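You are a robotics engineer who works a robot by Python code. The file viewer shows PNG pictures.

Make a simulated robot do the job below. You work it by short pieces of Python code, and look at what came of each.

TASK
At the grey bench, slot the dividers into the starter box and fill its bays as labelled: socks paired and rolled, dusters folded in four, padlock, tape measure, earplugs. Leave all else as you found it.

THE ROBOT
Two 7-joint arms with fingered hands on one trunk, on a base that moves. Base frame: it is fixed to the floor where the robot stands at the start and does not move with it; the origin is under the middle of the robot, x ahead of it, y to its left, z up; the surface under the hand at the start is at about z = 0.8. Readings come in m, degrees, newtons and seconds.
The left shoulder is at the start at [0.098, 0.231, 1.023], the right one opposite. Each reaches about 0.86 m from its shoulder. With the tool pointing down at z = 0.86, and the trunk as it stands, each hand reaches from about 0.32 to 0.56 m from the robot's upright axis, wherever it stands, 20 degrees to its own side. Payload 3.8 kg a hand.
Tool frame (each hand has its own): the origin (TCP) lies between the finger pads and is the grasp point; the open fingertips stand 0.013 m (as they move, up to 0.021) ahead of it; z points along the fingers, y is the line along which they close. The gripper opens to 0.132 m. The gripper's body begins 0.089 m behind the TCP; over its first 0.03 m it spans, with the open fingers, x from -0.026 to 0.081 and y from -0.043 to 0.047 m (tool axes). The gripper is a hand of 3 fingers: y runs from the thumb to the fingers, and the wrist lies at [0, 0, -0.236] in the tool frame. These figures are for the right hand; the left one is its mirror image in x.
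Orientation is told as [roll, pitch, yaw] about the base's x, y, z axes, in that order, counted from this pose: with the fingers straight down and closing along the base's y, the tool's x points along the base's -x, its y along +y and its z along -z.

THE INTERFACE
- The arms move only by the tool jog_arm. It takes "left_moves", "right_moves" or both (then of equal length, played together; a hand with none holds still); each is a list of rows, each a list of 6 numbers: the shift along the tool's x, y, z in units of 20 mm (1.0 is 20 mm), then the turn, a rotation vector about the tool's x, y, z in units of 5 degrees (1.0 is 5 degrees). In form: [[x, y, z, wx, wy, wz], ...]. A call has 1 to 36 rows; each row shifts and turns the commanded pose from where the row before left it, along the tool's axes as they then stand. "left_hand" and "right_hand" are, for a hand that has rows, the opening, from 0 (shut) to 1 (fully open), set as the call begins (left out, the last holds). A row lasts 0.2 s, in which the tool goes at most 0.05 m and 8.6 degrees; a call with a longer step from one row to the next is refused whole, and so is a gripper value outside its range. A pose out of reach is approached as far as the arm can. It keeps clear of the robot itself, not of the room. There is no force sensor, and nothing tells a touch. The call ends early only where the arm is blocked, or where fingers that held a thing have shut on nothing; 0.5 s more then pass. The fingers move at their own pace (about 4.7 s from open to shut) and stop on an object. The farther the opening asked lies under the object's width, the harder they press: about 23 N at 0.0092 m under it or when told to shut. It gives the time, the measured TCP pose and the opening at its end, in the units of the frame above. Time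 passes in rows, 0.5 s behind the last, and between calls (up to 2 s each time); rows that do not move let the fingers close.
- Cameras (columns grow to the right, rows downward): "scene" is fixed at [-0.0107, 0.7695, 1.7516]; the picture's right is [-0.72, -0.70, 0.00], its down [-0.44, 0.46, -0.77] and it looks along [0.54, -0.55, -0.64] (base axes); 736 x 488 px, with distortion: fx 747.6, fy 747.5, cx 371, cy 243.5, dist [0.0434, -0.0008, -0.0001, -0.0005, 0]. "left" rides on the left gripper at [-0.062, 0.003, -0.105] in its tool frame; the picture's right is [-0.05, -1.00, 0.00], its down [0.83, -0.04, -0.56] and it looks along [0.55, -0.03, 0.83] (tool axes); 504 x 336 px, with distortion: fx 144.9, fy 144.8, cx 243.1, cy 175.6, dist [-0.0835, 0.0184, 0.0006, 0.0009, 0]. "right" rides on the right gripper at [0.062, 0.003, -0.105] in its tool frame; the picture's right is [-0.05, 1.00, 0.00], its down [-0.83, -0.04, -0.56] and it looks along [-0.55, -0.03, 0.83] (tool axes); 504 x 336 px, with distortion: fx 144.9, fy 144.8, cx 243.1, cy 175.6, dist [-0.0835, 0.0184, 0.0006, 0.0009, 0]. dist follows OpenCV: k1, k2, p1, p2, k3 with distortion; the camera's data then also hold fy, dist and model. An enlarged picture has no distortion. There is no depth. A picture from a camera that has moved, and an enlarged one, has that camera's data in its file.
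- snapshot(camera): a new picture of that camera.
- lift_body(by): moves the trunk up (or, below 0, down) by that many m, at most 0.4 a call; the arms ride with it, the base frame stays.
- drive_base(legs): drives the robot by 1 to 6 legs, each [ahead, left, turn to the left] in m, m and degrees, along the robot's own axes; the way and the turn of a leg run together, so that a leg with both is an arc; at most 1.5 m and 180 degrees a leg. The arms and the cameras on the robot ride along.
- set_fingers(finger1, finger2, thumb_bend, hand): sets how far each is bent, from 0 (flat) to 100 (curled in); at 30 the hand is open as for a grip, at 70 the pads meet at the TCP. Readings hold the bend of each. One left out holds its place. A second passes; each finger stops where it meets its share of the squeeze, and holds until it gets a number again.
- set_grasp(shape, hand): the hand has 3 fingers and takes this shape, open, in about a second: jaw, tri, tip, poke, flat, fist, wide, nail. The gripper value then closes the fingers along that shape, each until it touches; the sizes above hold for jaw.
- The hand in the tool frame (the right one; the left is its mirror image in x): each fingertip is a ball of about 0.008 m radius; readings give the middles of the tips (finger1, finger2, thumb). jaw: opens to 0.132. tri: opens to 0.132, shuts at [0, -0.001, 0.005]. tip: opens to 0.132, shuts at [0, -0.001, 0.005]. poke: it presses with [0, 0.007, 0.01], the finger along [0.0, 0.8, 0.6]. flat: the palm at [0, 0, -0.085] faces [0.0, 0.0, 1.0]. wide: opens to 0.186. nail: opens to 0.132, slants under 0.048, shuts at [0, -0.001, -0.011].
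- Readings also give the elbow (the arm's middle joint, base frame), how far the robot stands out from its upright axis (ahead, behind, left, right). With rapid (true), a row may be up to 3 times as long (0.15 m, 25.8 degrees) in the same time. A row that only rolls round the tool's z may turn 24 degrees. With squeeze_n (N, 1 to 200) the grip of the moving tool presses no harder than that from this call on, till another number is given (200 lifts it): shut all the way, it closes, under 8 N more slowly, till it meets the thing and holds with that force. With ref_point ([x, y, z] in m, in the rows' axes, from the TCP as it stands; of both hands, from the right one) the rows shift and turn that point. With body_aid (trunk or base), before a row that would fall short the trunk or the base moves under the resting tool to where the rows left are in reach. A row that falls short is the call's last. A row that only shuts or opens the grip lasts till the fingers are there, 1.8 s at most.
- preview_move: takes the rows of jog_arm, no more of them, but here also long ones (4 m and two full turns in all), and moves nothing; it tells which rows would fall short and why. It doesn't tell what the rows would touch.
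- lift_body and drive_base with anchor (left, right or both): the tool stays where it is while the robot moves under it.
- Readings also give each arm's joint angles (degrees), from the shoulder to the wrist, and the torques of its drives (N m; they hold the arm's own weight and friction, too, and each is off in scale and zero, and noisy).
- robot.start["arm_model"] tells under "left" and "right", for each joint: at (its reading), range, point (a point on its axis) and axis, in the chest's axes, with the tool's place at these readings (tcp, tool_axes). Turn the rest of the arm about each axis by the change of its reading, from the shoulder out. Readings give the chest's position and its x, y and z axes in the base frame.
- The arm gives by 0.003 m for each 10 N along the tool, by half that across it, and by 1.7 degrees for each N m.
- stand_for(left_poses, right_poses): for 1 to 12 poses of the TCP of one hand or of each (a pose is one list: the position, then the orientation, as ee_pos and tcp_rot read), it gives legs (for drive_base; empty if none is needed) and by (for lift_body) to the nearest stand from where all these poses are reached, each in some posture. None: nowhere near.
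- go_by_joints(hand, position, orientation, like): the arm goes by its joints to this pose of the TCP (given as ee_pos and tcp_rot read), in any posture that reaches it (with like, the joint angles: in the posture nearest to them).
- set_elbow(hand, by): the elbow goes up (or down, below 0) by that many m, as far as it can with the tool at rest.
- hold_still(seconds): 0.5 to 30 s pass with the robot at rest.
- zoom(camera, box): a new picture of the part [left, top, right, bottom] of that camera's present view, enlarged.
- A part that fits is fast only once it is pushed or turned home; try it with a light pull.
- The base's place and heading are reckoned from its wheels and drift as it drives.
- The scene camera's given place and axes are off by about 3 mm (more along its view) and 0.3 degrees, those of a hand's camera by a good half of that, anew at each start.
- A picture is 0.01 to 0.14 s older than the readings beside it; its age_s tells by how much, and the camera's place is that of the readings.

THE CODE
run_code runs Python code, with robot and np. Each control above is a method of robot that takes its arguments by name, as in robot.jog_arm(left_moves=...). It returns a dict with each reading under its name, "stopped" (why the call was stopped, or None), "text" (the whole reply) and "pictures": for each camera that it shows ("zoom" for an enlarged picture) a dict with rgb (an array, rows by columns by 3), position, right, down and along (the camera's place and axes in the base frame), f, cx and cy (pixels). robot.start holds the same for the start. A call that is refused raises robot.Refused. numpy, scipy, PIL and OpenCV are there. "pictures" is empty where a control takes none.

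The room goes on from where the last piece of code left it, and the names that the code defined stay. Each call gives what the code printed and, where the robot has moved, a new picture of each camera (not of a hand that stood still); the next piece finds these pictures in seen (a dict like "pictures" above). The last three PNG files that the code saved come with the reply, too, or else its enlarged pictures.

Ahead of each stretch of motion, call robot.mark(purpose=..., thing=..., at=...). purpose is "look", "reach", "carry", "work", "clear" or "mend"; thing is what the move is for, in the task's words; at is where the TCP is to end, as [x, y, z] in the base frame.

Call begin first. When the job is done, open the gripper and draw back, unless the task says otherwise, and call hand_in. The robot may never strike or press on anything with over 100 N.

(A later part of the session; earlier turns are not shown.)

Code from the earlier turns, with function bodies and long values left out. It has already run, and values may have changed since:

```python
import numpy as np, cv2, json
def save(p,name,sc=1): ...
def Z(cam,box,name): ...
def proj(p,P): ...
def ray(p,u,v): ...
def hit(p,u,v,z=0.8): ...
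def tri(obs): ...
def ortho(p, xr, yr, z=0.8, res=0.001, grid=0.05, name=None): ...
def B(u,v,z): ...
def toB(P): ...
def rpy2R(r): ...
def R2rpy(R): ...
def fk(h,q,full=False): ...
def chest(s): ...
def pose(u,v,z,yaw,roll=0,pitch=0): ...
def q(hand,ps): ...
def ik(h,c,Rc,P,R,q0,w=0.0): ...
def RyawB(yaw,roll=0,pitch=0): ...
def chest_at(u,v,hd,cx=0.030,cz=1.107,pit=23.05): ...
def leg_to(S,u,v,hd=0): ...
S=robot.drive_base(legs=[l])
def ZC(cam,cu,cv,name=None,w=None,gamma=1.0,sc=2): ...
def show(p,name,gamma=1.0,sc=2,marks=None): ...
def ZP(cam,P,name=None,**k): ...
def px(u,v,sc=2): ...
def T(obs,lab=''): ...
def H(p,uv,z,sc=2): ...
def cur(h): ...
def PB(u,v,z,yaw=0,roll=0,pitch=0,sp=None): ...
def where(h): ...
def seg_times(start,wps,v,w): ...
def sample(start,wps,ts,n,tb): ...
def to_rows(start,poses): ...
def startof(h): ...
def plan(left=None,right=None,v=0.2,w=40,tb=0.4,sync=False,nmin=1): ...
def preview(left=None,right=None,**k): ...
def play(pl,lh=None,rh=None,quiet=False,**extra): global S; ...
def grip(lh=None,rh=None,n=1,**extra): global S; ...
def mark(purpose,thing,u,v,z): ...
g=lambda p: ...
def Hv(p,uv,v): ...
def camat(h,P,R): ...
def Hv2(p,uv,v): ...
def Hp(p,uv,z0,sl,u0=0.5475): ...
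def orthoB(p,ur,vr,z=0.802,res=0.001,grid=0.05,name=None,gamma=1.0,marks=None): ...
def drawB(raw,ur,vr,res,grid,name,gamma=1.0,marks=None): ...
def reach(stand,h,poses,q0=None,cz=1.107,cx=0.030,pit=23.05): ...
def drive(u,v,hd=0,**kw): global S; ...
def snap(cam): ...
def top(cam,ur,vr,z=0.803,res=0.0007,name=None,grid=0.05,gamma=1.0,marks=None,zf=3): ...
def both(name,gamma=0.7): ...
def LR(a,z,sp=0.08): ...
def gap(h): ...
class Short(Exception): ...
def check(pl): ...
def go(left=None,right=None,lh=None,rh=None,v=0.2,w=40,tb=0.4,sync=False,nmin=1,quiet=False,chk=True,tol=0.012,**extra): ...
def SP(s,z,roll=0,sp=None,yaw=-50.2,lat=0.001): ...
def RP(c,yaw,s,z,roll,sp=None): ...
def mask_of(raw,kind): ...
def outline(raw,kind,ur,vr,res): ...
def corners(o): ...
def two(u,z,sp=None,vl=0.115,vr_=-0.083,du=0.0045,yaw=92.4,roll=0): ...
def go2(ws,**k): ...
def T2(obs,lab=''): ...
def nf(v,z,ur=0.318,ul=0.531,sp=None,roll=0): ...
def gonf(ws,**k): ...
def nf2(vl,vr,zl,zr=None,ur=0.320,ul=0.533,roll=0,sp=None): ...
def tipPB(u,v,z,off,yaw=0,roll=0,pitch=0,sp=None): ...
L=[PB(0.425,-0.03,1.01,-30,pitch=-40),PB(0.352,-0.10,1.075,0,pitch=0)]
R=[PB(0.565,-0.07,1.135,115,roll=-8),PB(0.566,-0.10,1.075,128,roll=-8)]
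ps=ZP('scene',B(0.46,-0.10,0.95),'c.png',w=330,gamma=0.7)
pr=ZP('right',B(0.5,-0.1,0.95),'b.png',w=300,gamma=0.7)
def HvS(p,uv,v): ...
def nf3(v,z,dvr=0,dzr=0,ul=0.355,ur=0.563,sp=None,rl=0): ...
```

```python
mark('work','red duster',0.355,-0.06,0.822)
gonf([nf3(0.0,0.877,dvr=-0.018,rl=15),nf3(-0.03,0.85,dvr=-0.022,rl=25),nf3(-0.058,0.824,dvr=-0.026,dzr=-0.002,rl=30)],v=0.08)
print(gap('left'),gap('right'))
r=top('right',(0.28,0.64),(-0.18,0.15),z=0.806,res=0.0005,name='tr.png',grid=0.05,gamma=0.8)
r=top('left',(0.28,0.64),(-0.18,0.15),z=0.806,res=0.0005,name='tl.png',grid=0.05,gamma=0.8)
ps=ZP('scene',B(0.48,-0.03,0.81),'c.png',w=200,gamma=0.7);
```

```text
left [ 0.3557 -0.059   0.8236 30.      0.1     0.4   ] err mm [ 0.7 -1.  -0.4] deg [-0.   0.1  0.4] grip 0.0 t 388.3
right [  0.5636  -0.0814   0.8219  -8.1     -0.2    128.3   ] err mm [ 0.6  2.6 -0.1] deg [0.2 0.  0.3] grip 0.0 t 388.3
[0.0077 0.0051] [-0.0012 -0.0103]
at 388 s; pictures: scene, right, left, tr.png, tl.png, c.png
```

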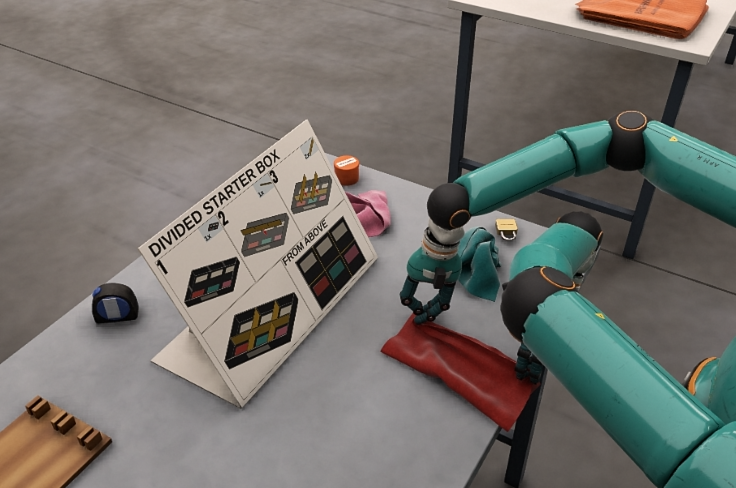

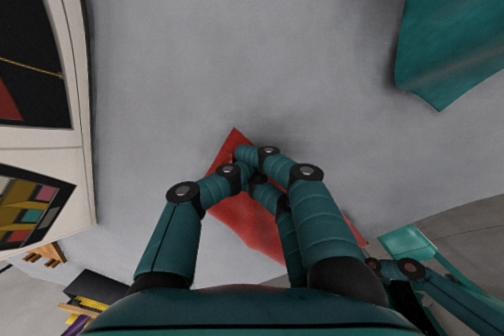

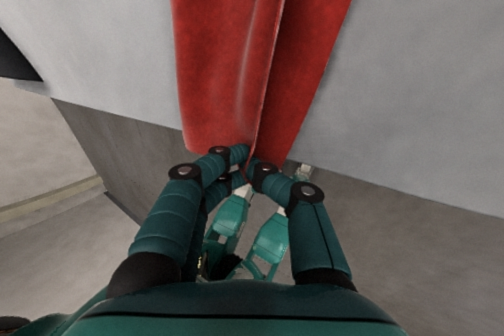

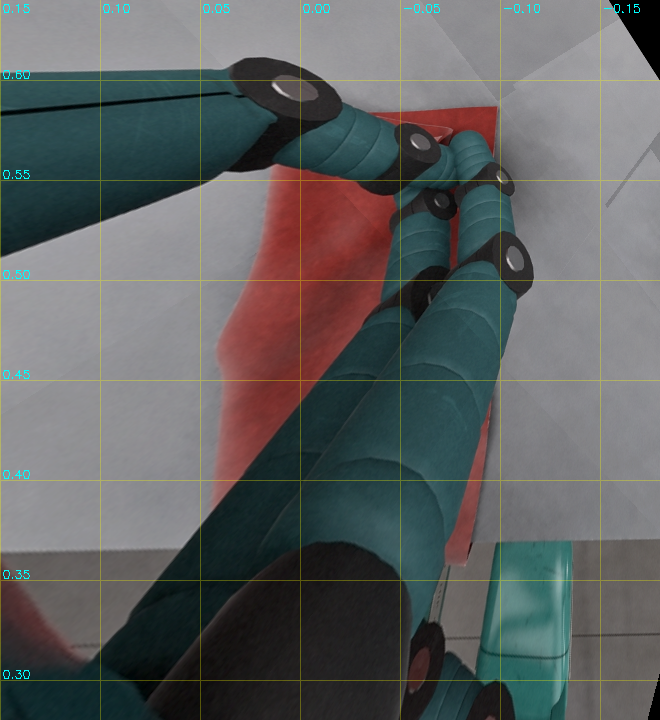

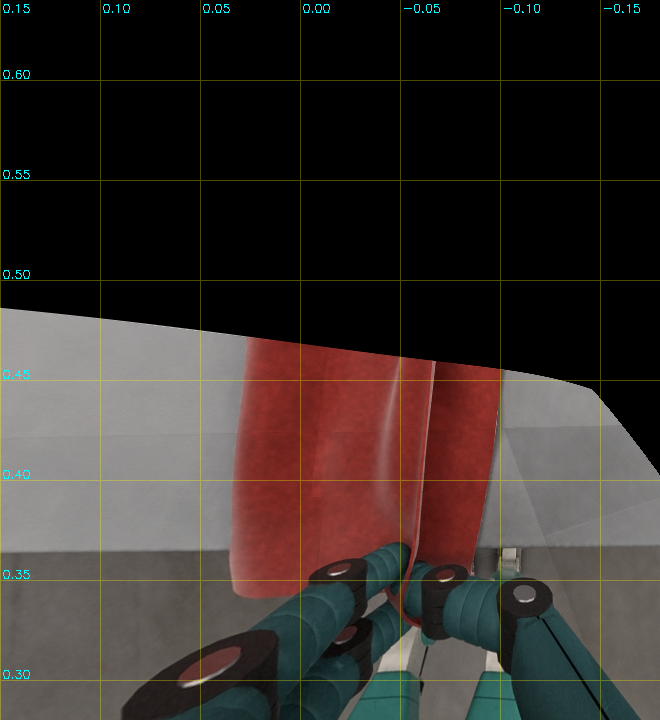

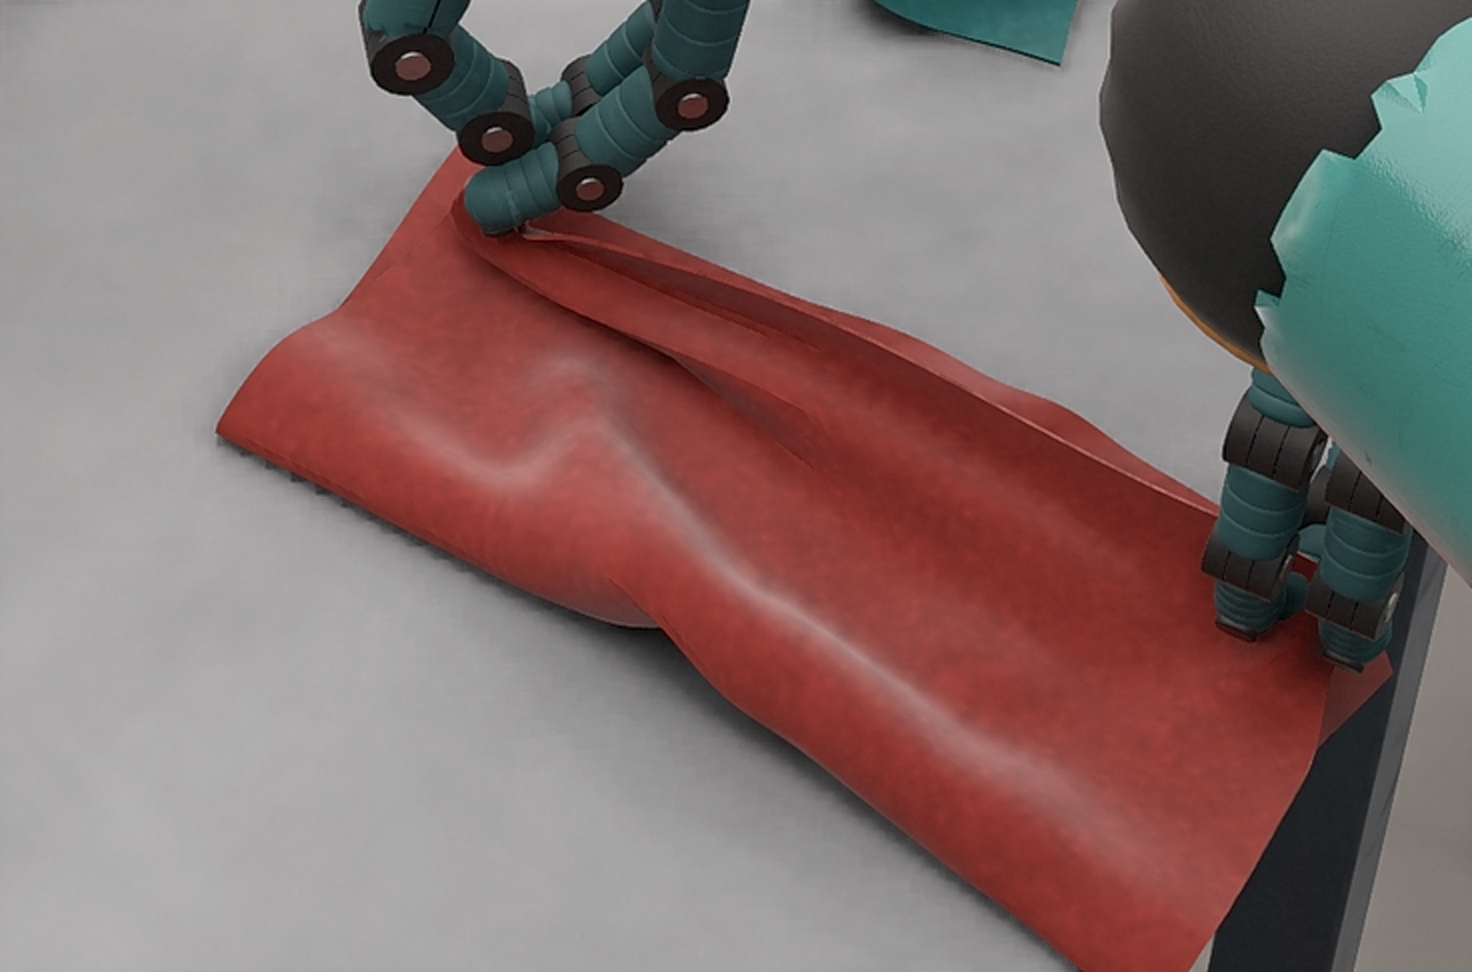

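```python
mark('clear','red duster',0.34,-0.095,0.86)
grip(lh=0.15,rh=0.25)
go(left=[PB(0.352,-0.08,0.838,0,roll=28),PB(0.345,-0.095,0.875,0,roll=15)],right=[PB(0.563,-0.088,0.84,128,roll=-8),PB(0.555,-0.095,0.88,120,roll=-8)],v=0.1,sync=True)
ps=ZP('scene',B(0.48,-0.03,0.81),'c.png',w=220,gamma=0.7);
r=top('right',(0.28,0.64),(-0.18,0.15),z=0.804,res=0.0005,name='tr.png',grid=0.05,gamma=0.8)
r=top('scene',(0.28,0.64),(-0.18,0.15),z=0.804,res=0.0005,name='ts.png',grid=0.05,gamma=0.8)
```

```text
left [ 0.3537 -0.0585  0.8231 30.      0.1    -0.1   ] grip 0.0203 [64.0, 64.0, 64.0] None
right [  0.5639  -0.0827   0.8214  -8.1      0.     128.1   ] grip 0.0348 [61.0, 60.0, 59.0] None
left [ 0.3445 -0.0955  0.8737 15.1    -0.2    -0.3   ] err mm [-0.5 -0.5 -1.3] deg [ 0.1 -0.2 -0.3] grip 0.02 t 393.1
right [  0.5554  -0.0938   0.8789  -7.9     -0.3    120.    ] err mm [ 0.4  1.2 -1.1] deg [0.2 0.2 0. ] grip 0.0343 t 393.1
at 393 s; pictures: scene, right, left, c.png, tr.png, ts.png
```

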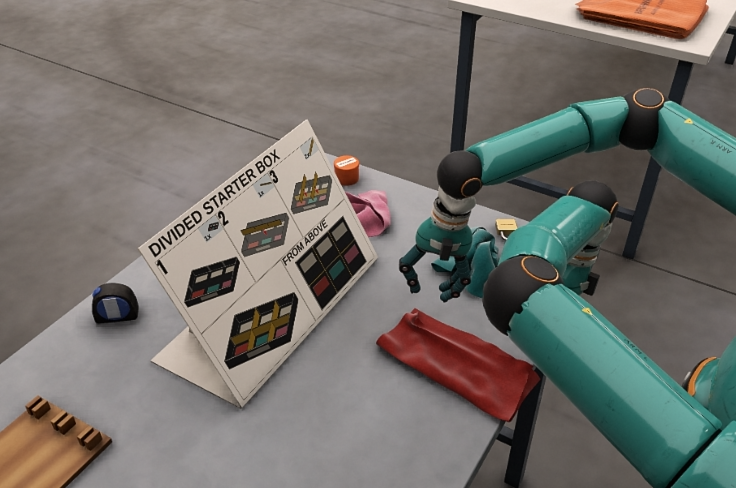

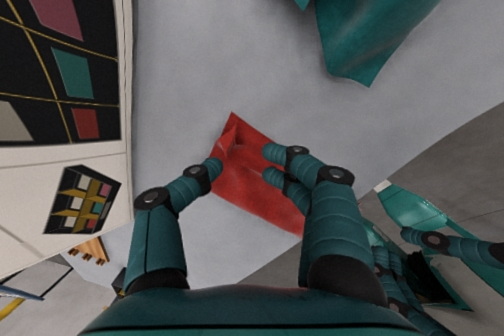

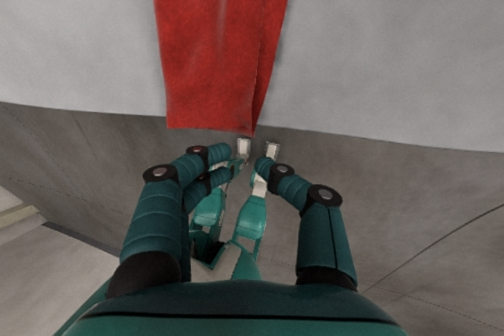

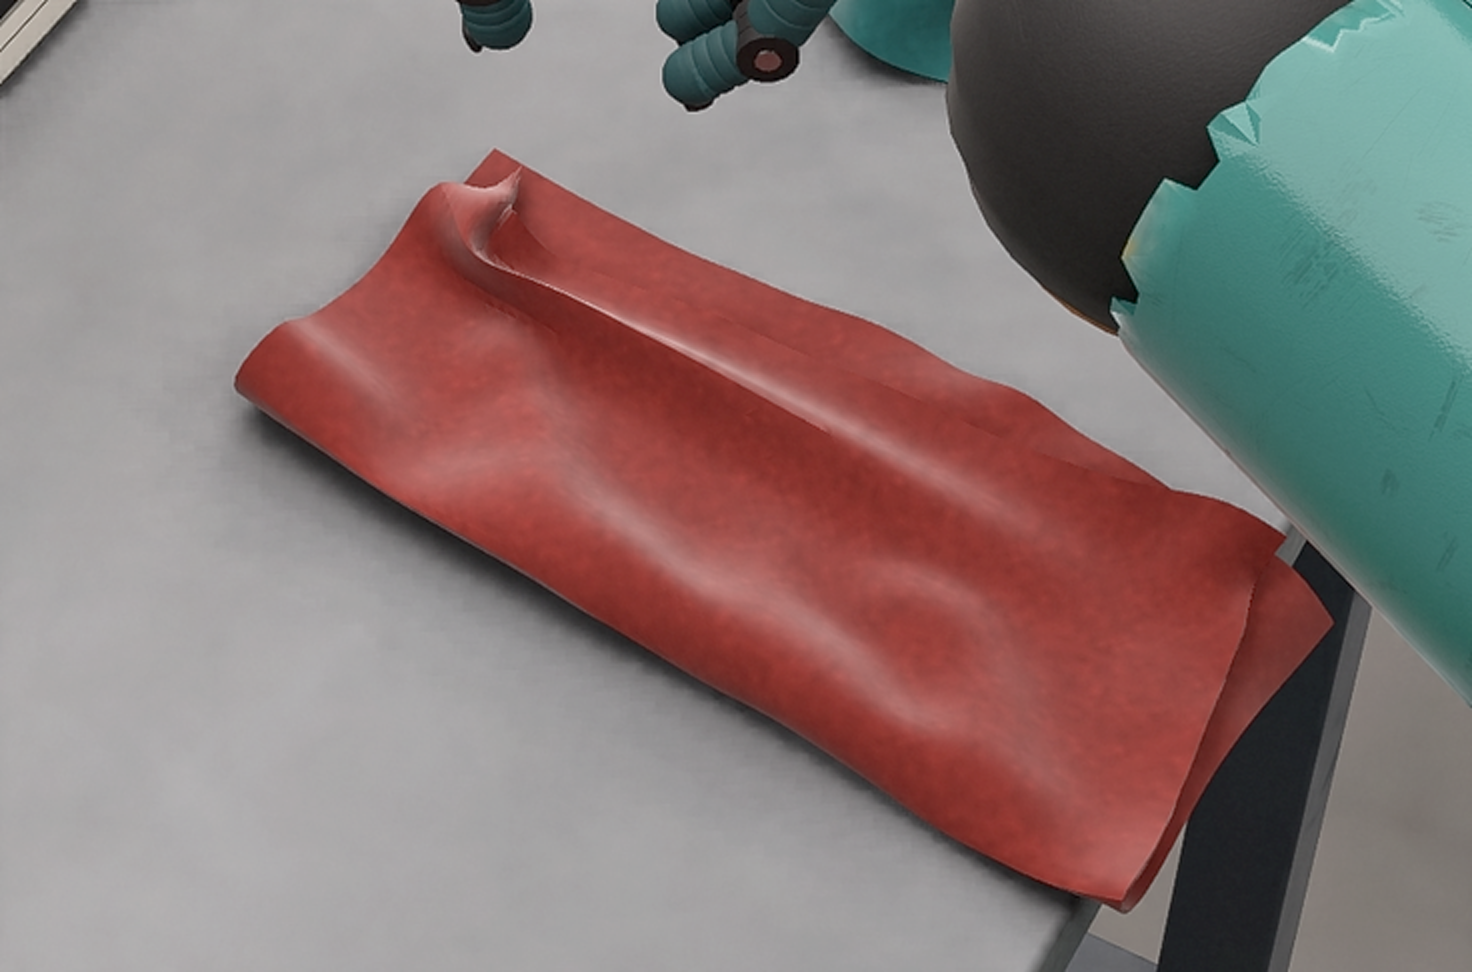

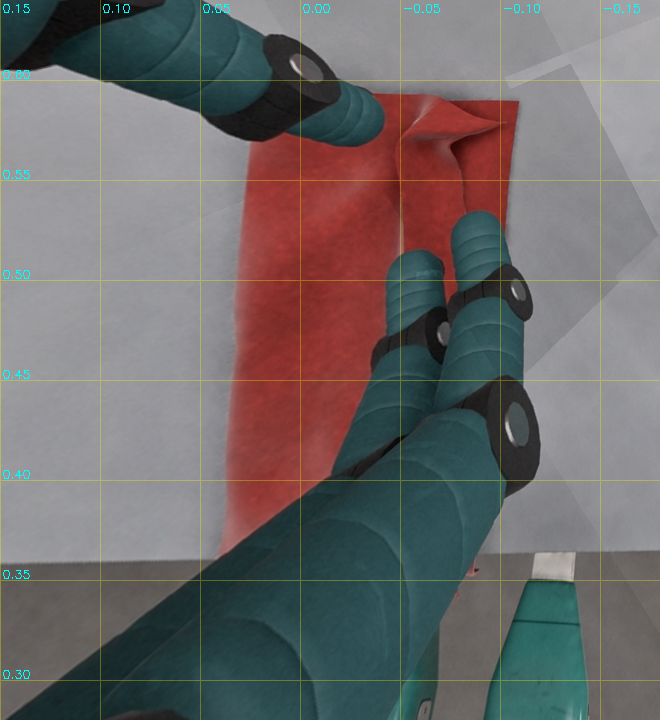

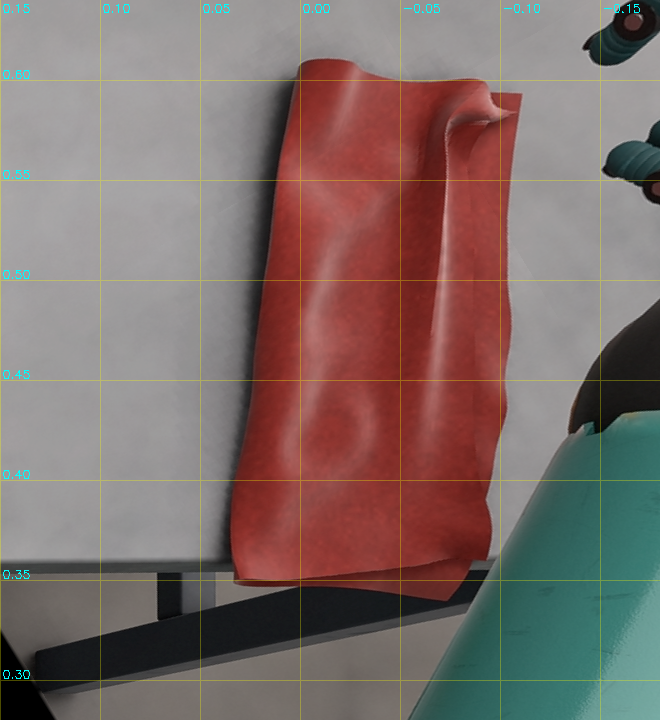

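```python
pl=ZP('left',B(0.355,-0.03,0.80),'a.png',w=150,gamma=0.6);
ps=ZP('scene',B(0.36,-0.03,0.79),'c.png',w=130,gamma=0.6);
r=top('left',(0.30,0.44),(-0.13,0.07),z=0.80,res=0.00025,name='tl.png',grid=0.02,gamma=0.7)
```

```text
at 393 s; pictures: a.png, c.png, tl.png
```

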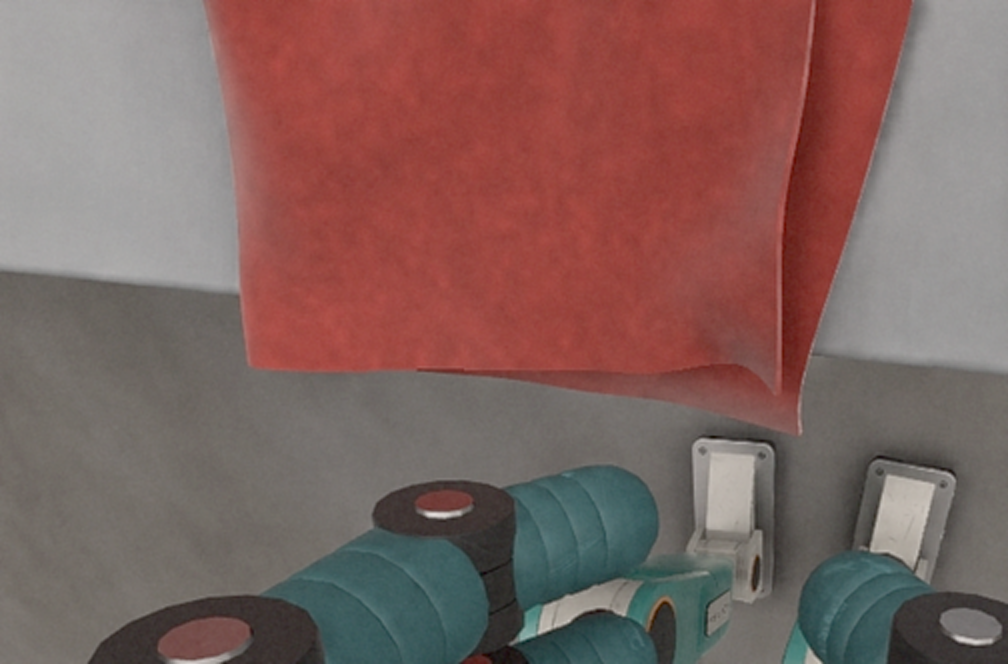

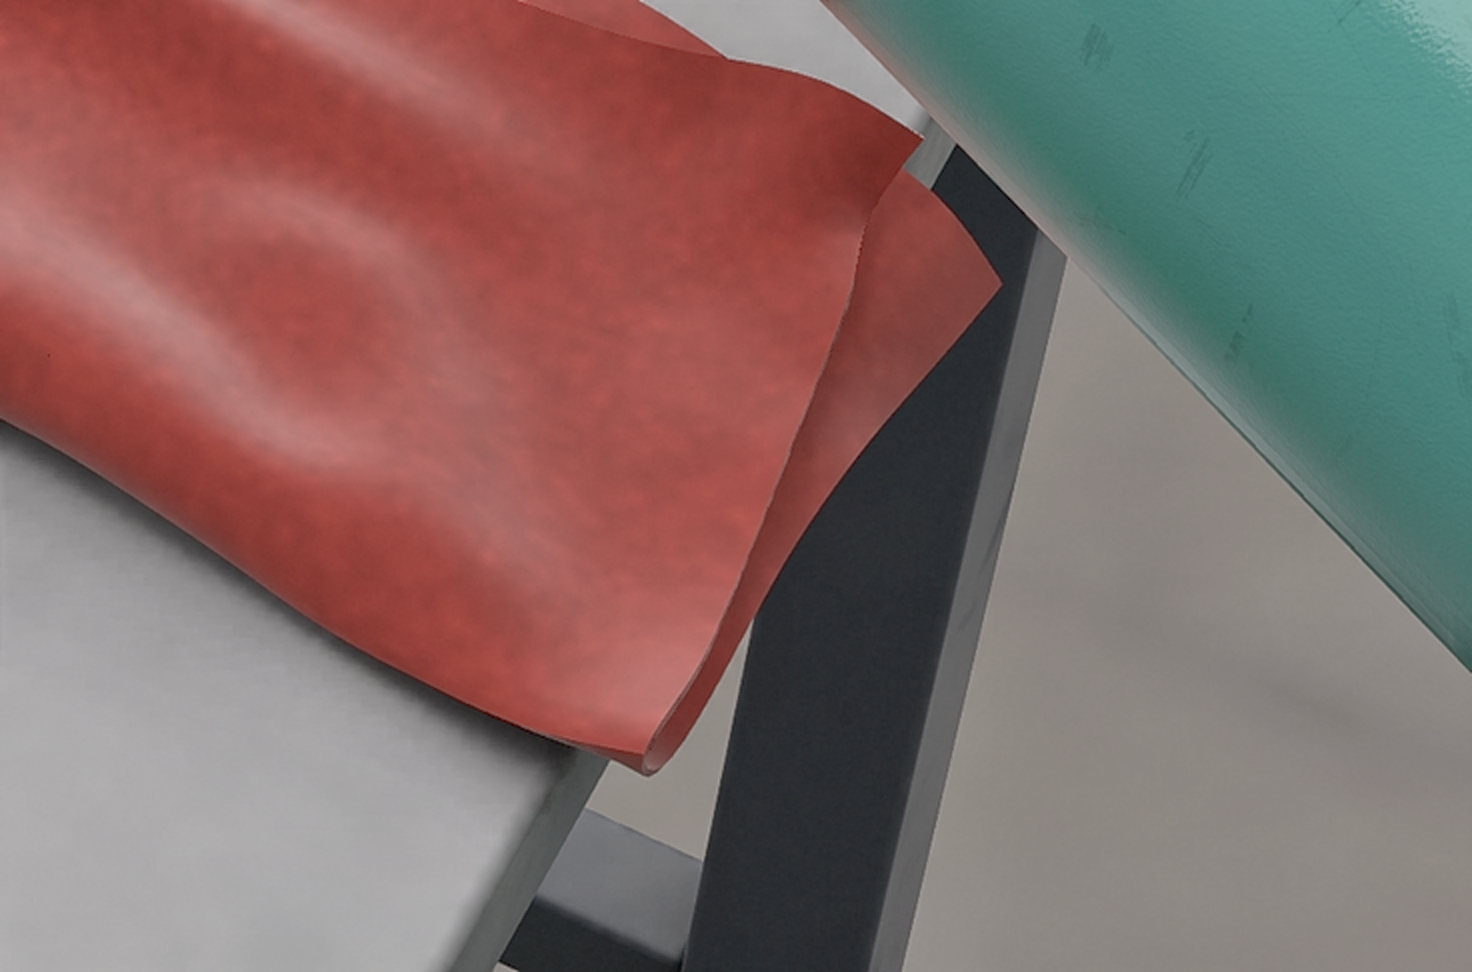

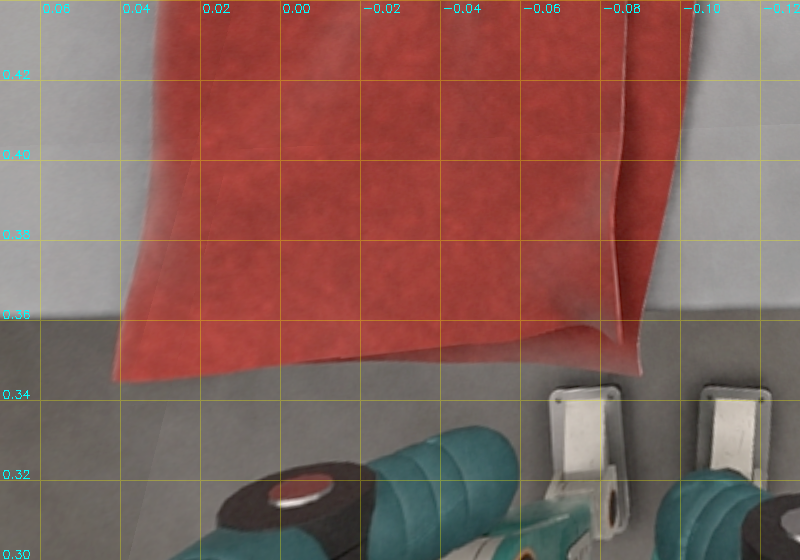

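```python
mark('work','red duster',0.376,-0.025,0.8135)
go(left=[PB(0.375,-0.05,0.86,10),PB(0.392,-0.025,0.835,15),PB(0.392,-0.025,0.8132,15,sp=0.06)],right=[PB(0.545,-0.13,0.91,110,roll=-8),PB(0.53,-0.15,0.925,105,roll=-10),PB(0.52,-0.16,0.93,100,roll=-12)],v=0.12,tb=0.2,sync=True)
go(left=[PB(0.377,-0.025,0.8132,15,sp=0.03),PB(0.378,-0.024,0.835,15,sp=0.08),PB(0.41,0.07,0.88,60,roll=-15)],right=[PB(0.50,-0.15,0.925,97,roll=-14),PB(0.48,-0.13,0.915,95,roll=-16),PB(0.42,-0.07,0.885,90,roll=-20)],v=0.15,tb=0.1,sync=True)
ps=ZP('scene',B(0.44,-0.03,0.79),'c.png',w=220,gamma=0.6);
r=top('left',(0.30,0.44),(-0.13,0.07),z=0.80,res=0.00025,name='tl.png',grid=0.02,gamma=0.7)
r=top('right',(0.30,0.44),(-0.13,0.07),z=0.80,res=0.00025,name='tr.png',grid=0.02,gamma=0.7)
```

```text
left [ 0.3914 -0.0261  0.8142  0.2     0.1    14.8   ] err mm [-0.6 -1.1  1. ] deg [ 0.2  0.1 -0.2] grip 0.0203 t 395.1
right [  0.5211  -0.1587   0.9298 -12.1     -0.1     99.9   ] err mm [ 1.1  1.3 -0.2] deg [ 0.1 -0.1 -0.1] grip 0.0343 t 395.1
left [  0.4099   0.0687   0.8795 -14.8      0.2     59.9   ] err mm [-0.1 -1.3 -0.5] deg [-0.1  0.3 -0.1] grip 0.0219 t 397.9
right [  0.4204  -0.0687   0.8842 -20.      -0.3     90.2   ] err mm [ 0.4  1.3 -0.8] deg [0.3 0.  0.2] grip 0.0343 t 397.9
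at 398 s; pictures: scene, right, left, c.png, tl.png, tr.png
```

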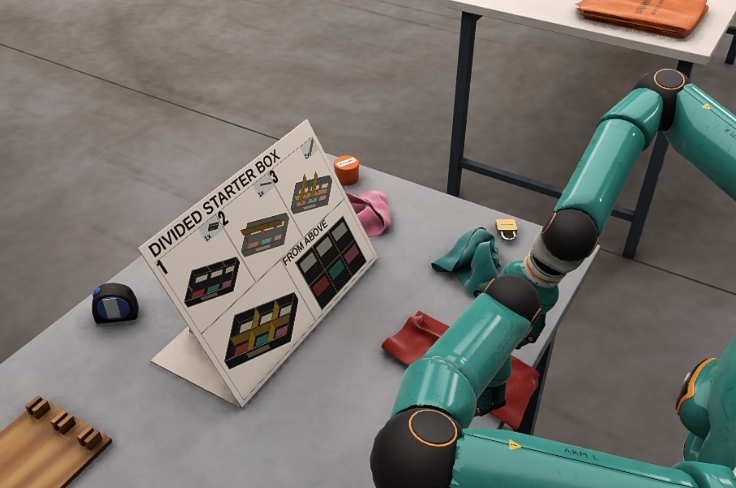

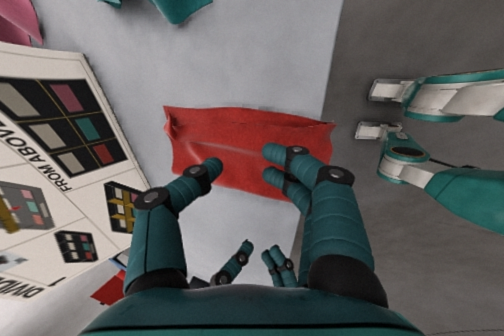

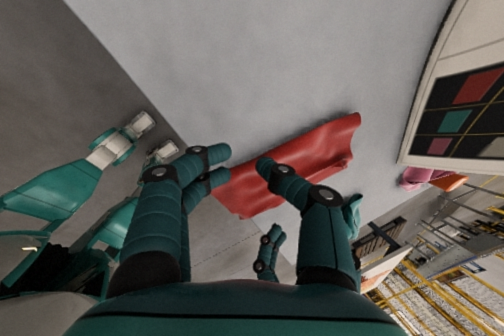

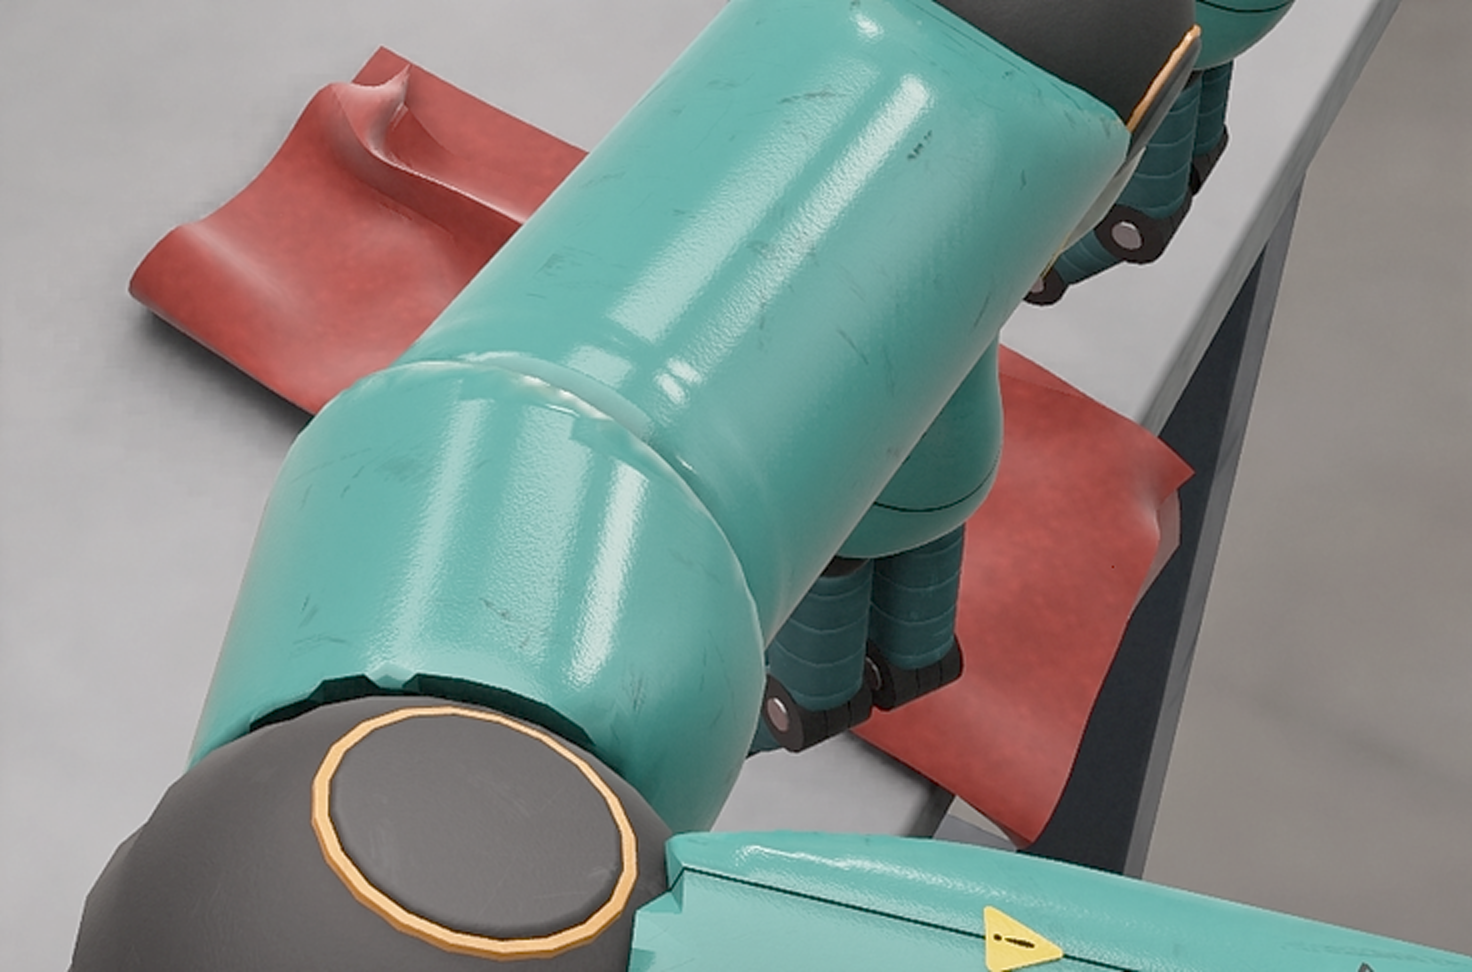

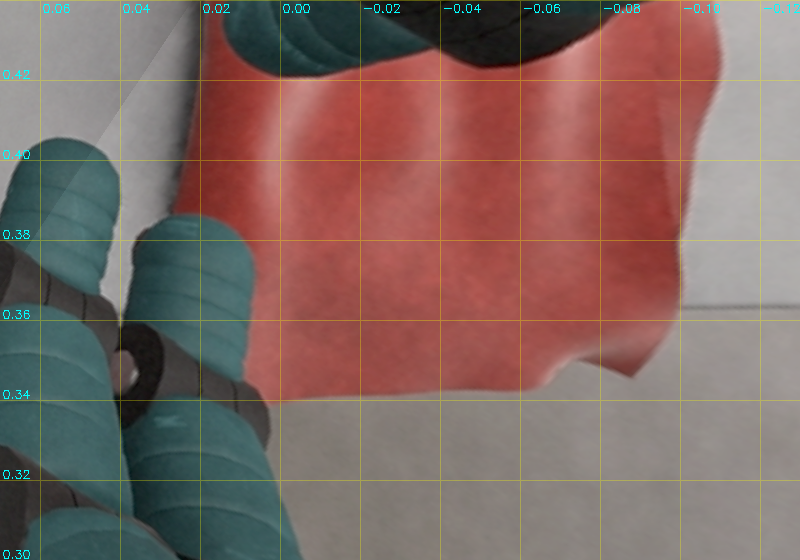

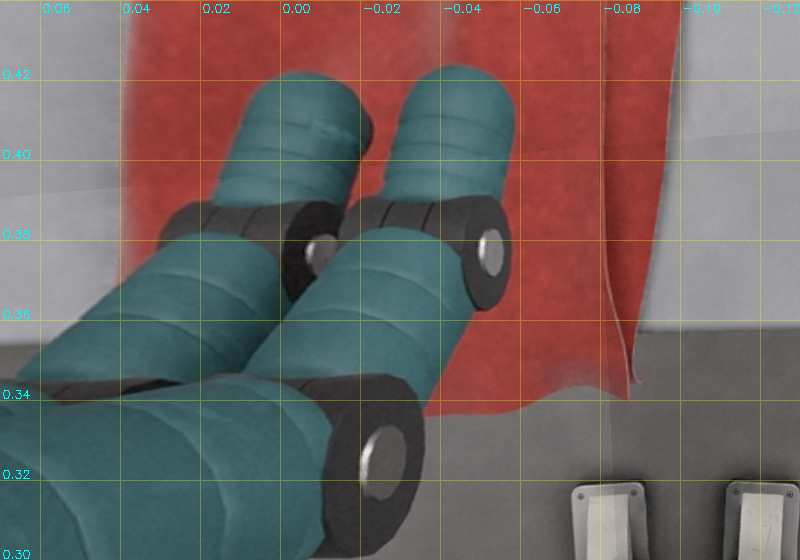

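```python
from scipy.spatial.transform import Rotation as Ro
def PS(u,v,z,roll,splay,yaw=90,sp=None):
    p,Rm,_=PB(u,v,z,yaw,roll=roll)
    return (p,Rm@Ro.from_euler('y',splay,degrees=True).as_matrix(),sp)
def PF(u,v,z,roll,splay,w,yaw=90,sp=None):
    # pose with the middle of the two lower fingertips at (u,v,z); w = opening
    p,Rm,_=PS(u,v,z,roll,splay,yaw)
    return (p-Rm@np.array([0,w/2+0.008,0.005]),Rm,sp)
mark('reach','red duster',0.32,-0.023,0.79)
drive(-0.14,-0.023,0)
print(where('left'),where('right'))
vL,vR=0.018,-0.064
L=[PF(0.305,vL+0.005,0.80,-42,8,0.05),PF(0.322,vL,0.757,-55,10,0.05)]
R=[PF(0.30,vR-0.015,0.80,-42,-8,0.05),PF(0.317,vR,0.757,-55,-10,0.05)]
preview(left=L+[PF(0.352,vL,0.76,-55,10,0.05),PS(0.354,vL,0.815,-50,10),PS(0.40,vL,1.08,-10,10)],right=R+[PF(0.347,vR,0.76,-55,-10,0.05),PS(0.349,vR,0.815,-50,-10),PS(0.395,vR,1.08,-10,-10)],sync=True)
```

```text
base [-0.1397 -0.0257] 0.0 None t 399.4
[  0.3138   0.0203   0.8793 -14.9      0.      59.5   ] [  0.3243  -0.1171   0.8847 -20.      -0.3     89.9   ]
17 every row is in reach
left fingertips at the last pose, as now bent (base frame): [[0.368, 0.113, 1.07], [0.372, 0.09, 1.074], [0.406, 0.11, 1.08]]
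right fingertips at the last pose, as now bent (base frame): [[0.38, 0.009, 1.069], [0.373, 0.032, 1.073], [0.425, 0.031, 1.081]]
at 399 s; pictures: scene, right, left
```

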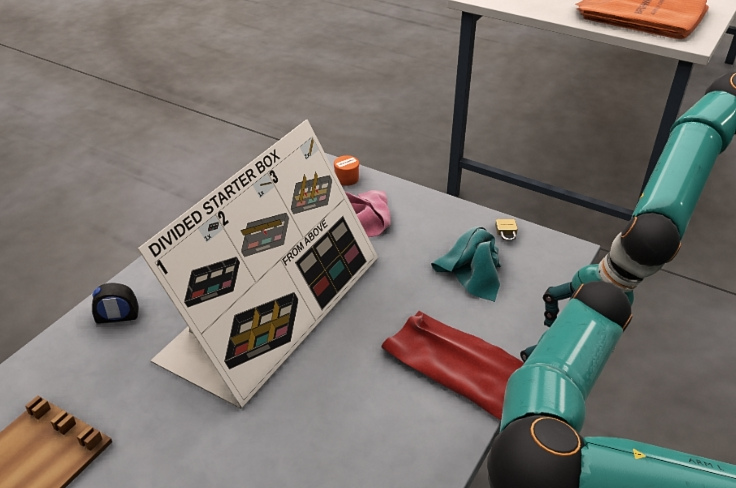

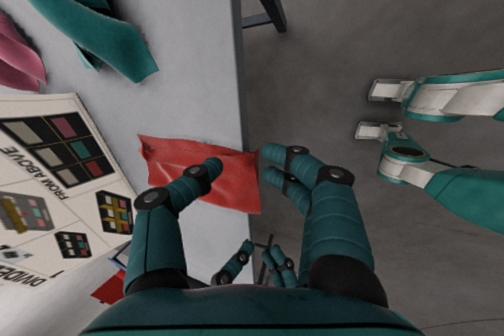

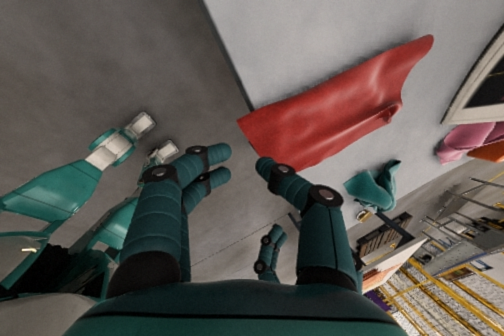

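```python
L=[PF(0.29,vL+0.005,0.81,-42,8,0.068),PF(0.31,vL,0.76,-55,10,0.068)]
R=[PF(0.285,vR-0.02,0.81,-42,-8,0.068),PF(0.305,vR,0.76,-55,-10,0.068)]
go(left=L,right=R,lh=0.515,rh=0.515,v=0.07,w=30,sync=True)
pl=ZP('left',B(0.345,0.01,0.79),'a.png',w=220,gamma=0.6);
pr=ZP('right',B(0.34,-0.06,0.79),'b.png',w=220,gamma=0.6);
print(S['left_fingertips'],S['right_fingertips'])
```

```text
left [  0.3299   0.0189   0.7974 -55.5      5.8     81.7   ] err mm [-0.1  0.1  0.2] deg [-0.1 -0.1 -0.1] grip 0.0675 t 402.4
right [  0.3248  -0.0649   0.7963 -55.3     -5.7     98.1   ] err mm [-0.3 -0.  -0.9] deg [-0.   0.1 -0.1] grip 0.0672 t 402.4
[[-0.0128, 0.0426, 0.0052], [0.0131, 0.0416, 0.0045], [-0.0003, -0.0433, 0.0033]] [[0.0125, 0.0421, 0.0048], [-0.0116, 0.0421, 0.005], [0.0002, -0.0426, 0.0047]]
at 402 s; pictures: scene, right, left, a.png, b.png
```

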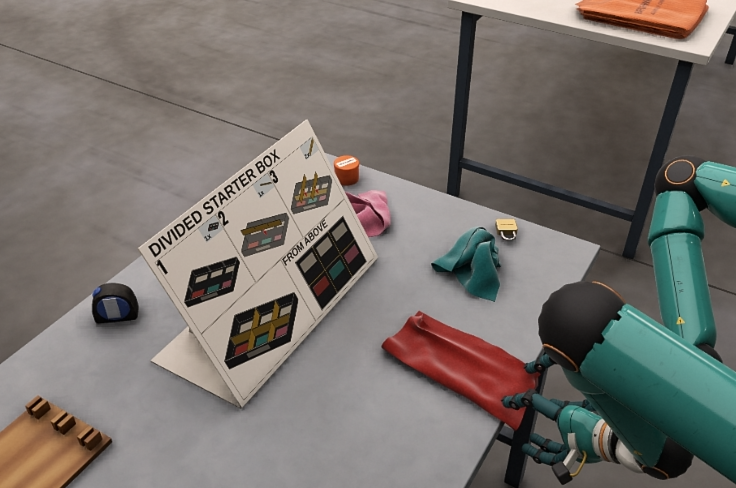

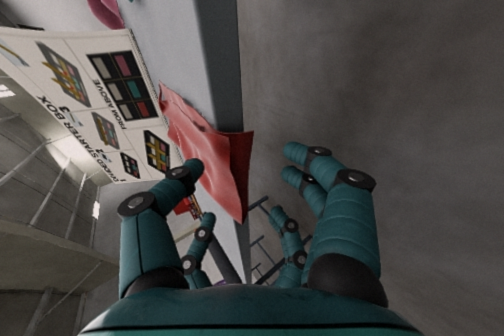

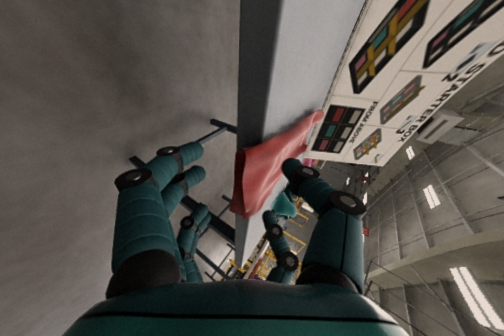

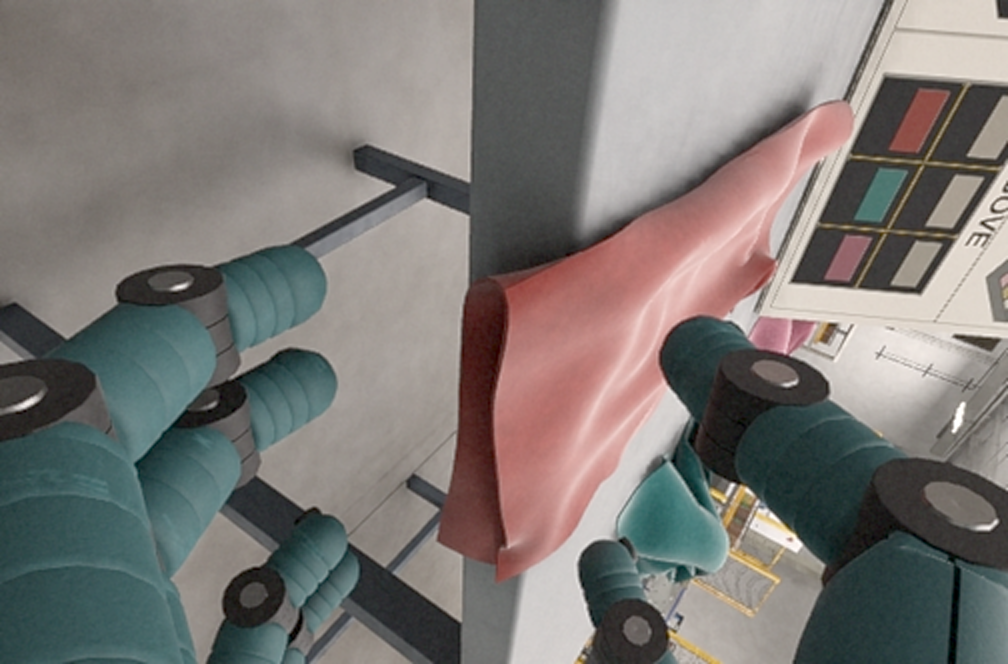

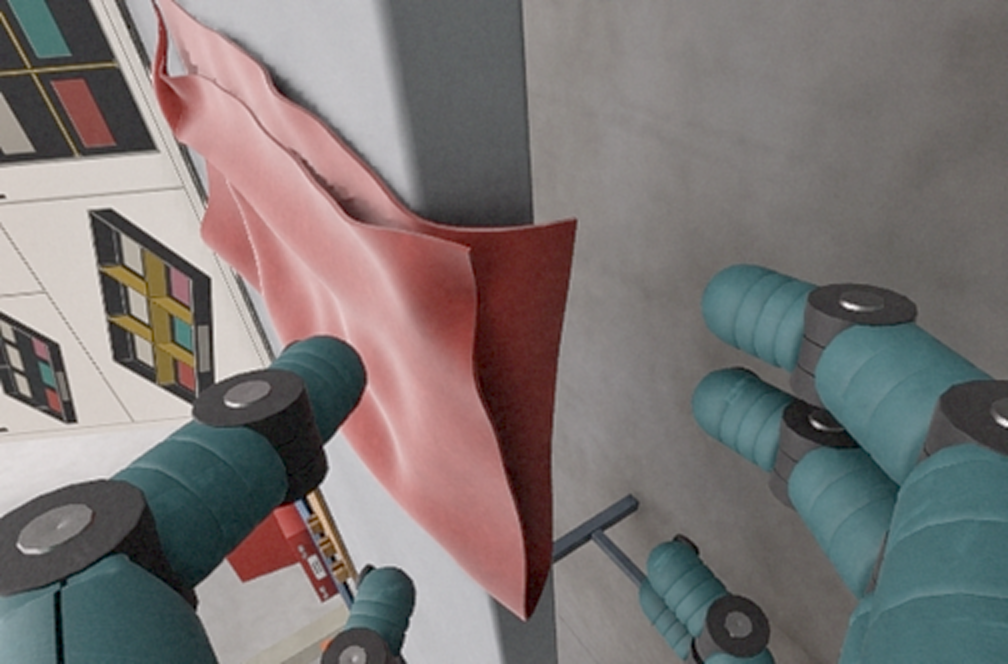

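```python
T2([(pl,440,540),(pr,577,220)],'C')
T2([(pl,497,582),(pr,470,248)],'B')
T2([(pl,492,280),(pr,529,620)],'crease')
print('left edge',H(pl,(603,50),0.80),H(pl,(583,220),0.80),H(pl,(515,640),0.80))
print('right edge',H(pr,(393,50),0.80),H(pr,(412,190),0.80),H(pr,(500,650),0.80))
for t in (0.02,0.025,0.03): print(t,H(pl,(472,150),0.80-t),H(pr,(528,150),0.80-t))
```

```text
C [ 0.3407 -0.0829  0.7718] [array([-1.,  0.]), array([-1.5,  0. ])]
B [ 0.3413 -0.0852  0.7964] [array([0.5, 0.1]), array([ 0.8, -0.1])]
crease [0.328  0.039  0.7987] [array([4.8, 0.5]), array([ 2.6, -0.1])]
left edge [0.3508 0.071  0.8   ] [0.3535 0.0405 0.8   ] [ 0.3535 -0.145   0.8   ]
right edge [ 0.3528 -0.1178  0.8   ] [ 0.3561 -0.0929  0.8   ] [0.3567 0.108  0.8   ]
0.02 [0.3437 0.0516 0.78  ] [ 0.3443 -0.0986  0.78  ]
0.025 [0.3504 0.0482 0.775 ] [ 0.3516 -0.0953  0.775 ]
0.03 [0.3572 0.0447 0.77  ] [ 0.359  -0.0919  0.77  ]
at 402 s; pictures: none, as the robot has not moved
```

```python
mark('reach','red duster',0.35,-0.064,0.818)
go(left=[PF(0.342,vL,0.762,-55,10,0.068)],right=[PF(0.343,vR,0.758,-55,-10,0.068)],v=0.06,sync=True)
go(left=[PF(0.340,vL,0.800,-52,10,0.04)],right=[PF(0.343,vR,0.802,-52,-10,0.04)],lh=0.303,rh=0.303,v=0.04,sync=True,tb=0.2)
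pl=ZP('left',B(0.345,0.018,0.81),'a.png',w=170,gamma=0.6);
pr=ZP('right',B(0.345,-0.064,0.81),'b.png',w=170,gamma=0.6);
```

```text
left [  0.3627   0.0196   0.7984 -55.4      5.8     81.7   ] err mm [ 0.6  0.8 -0.8] deg [-0.1  0.  -0.1] grip 0.0675 t 404.1
right [  0.363   -0.0647   0.7947 -55.3     -5.7     98.1   ] err mm [-0.1  0.2 -0.5] deg [-0.   0.1 -0.1] grip 0.0672 t 404.1
left [  0.3534   0.019    0.8245 -52.2      6.      82.1   ] err mm [ 0.1  0.1 -0.6] deg [ 0.2  0.2 -0. ] grip 0.0394 t 406.3
right [  0.3574  -0.0648   0.8253 -52.5     -6.2     97.9   ] err mm [ 1.   0.1 -1.8] deg [ 0.1 -0.1 -0. ] grip 0.0397 t 406.3
at 406 s; pictures: scene, right, left, a.png, b.png
```

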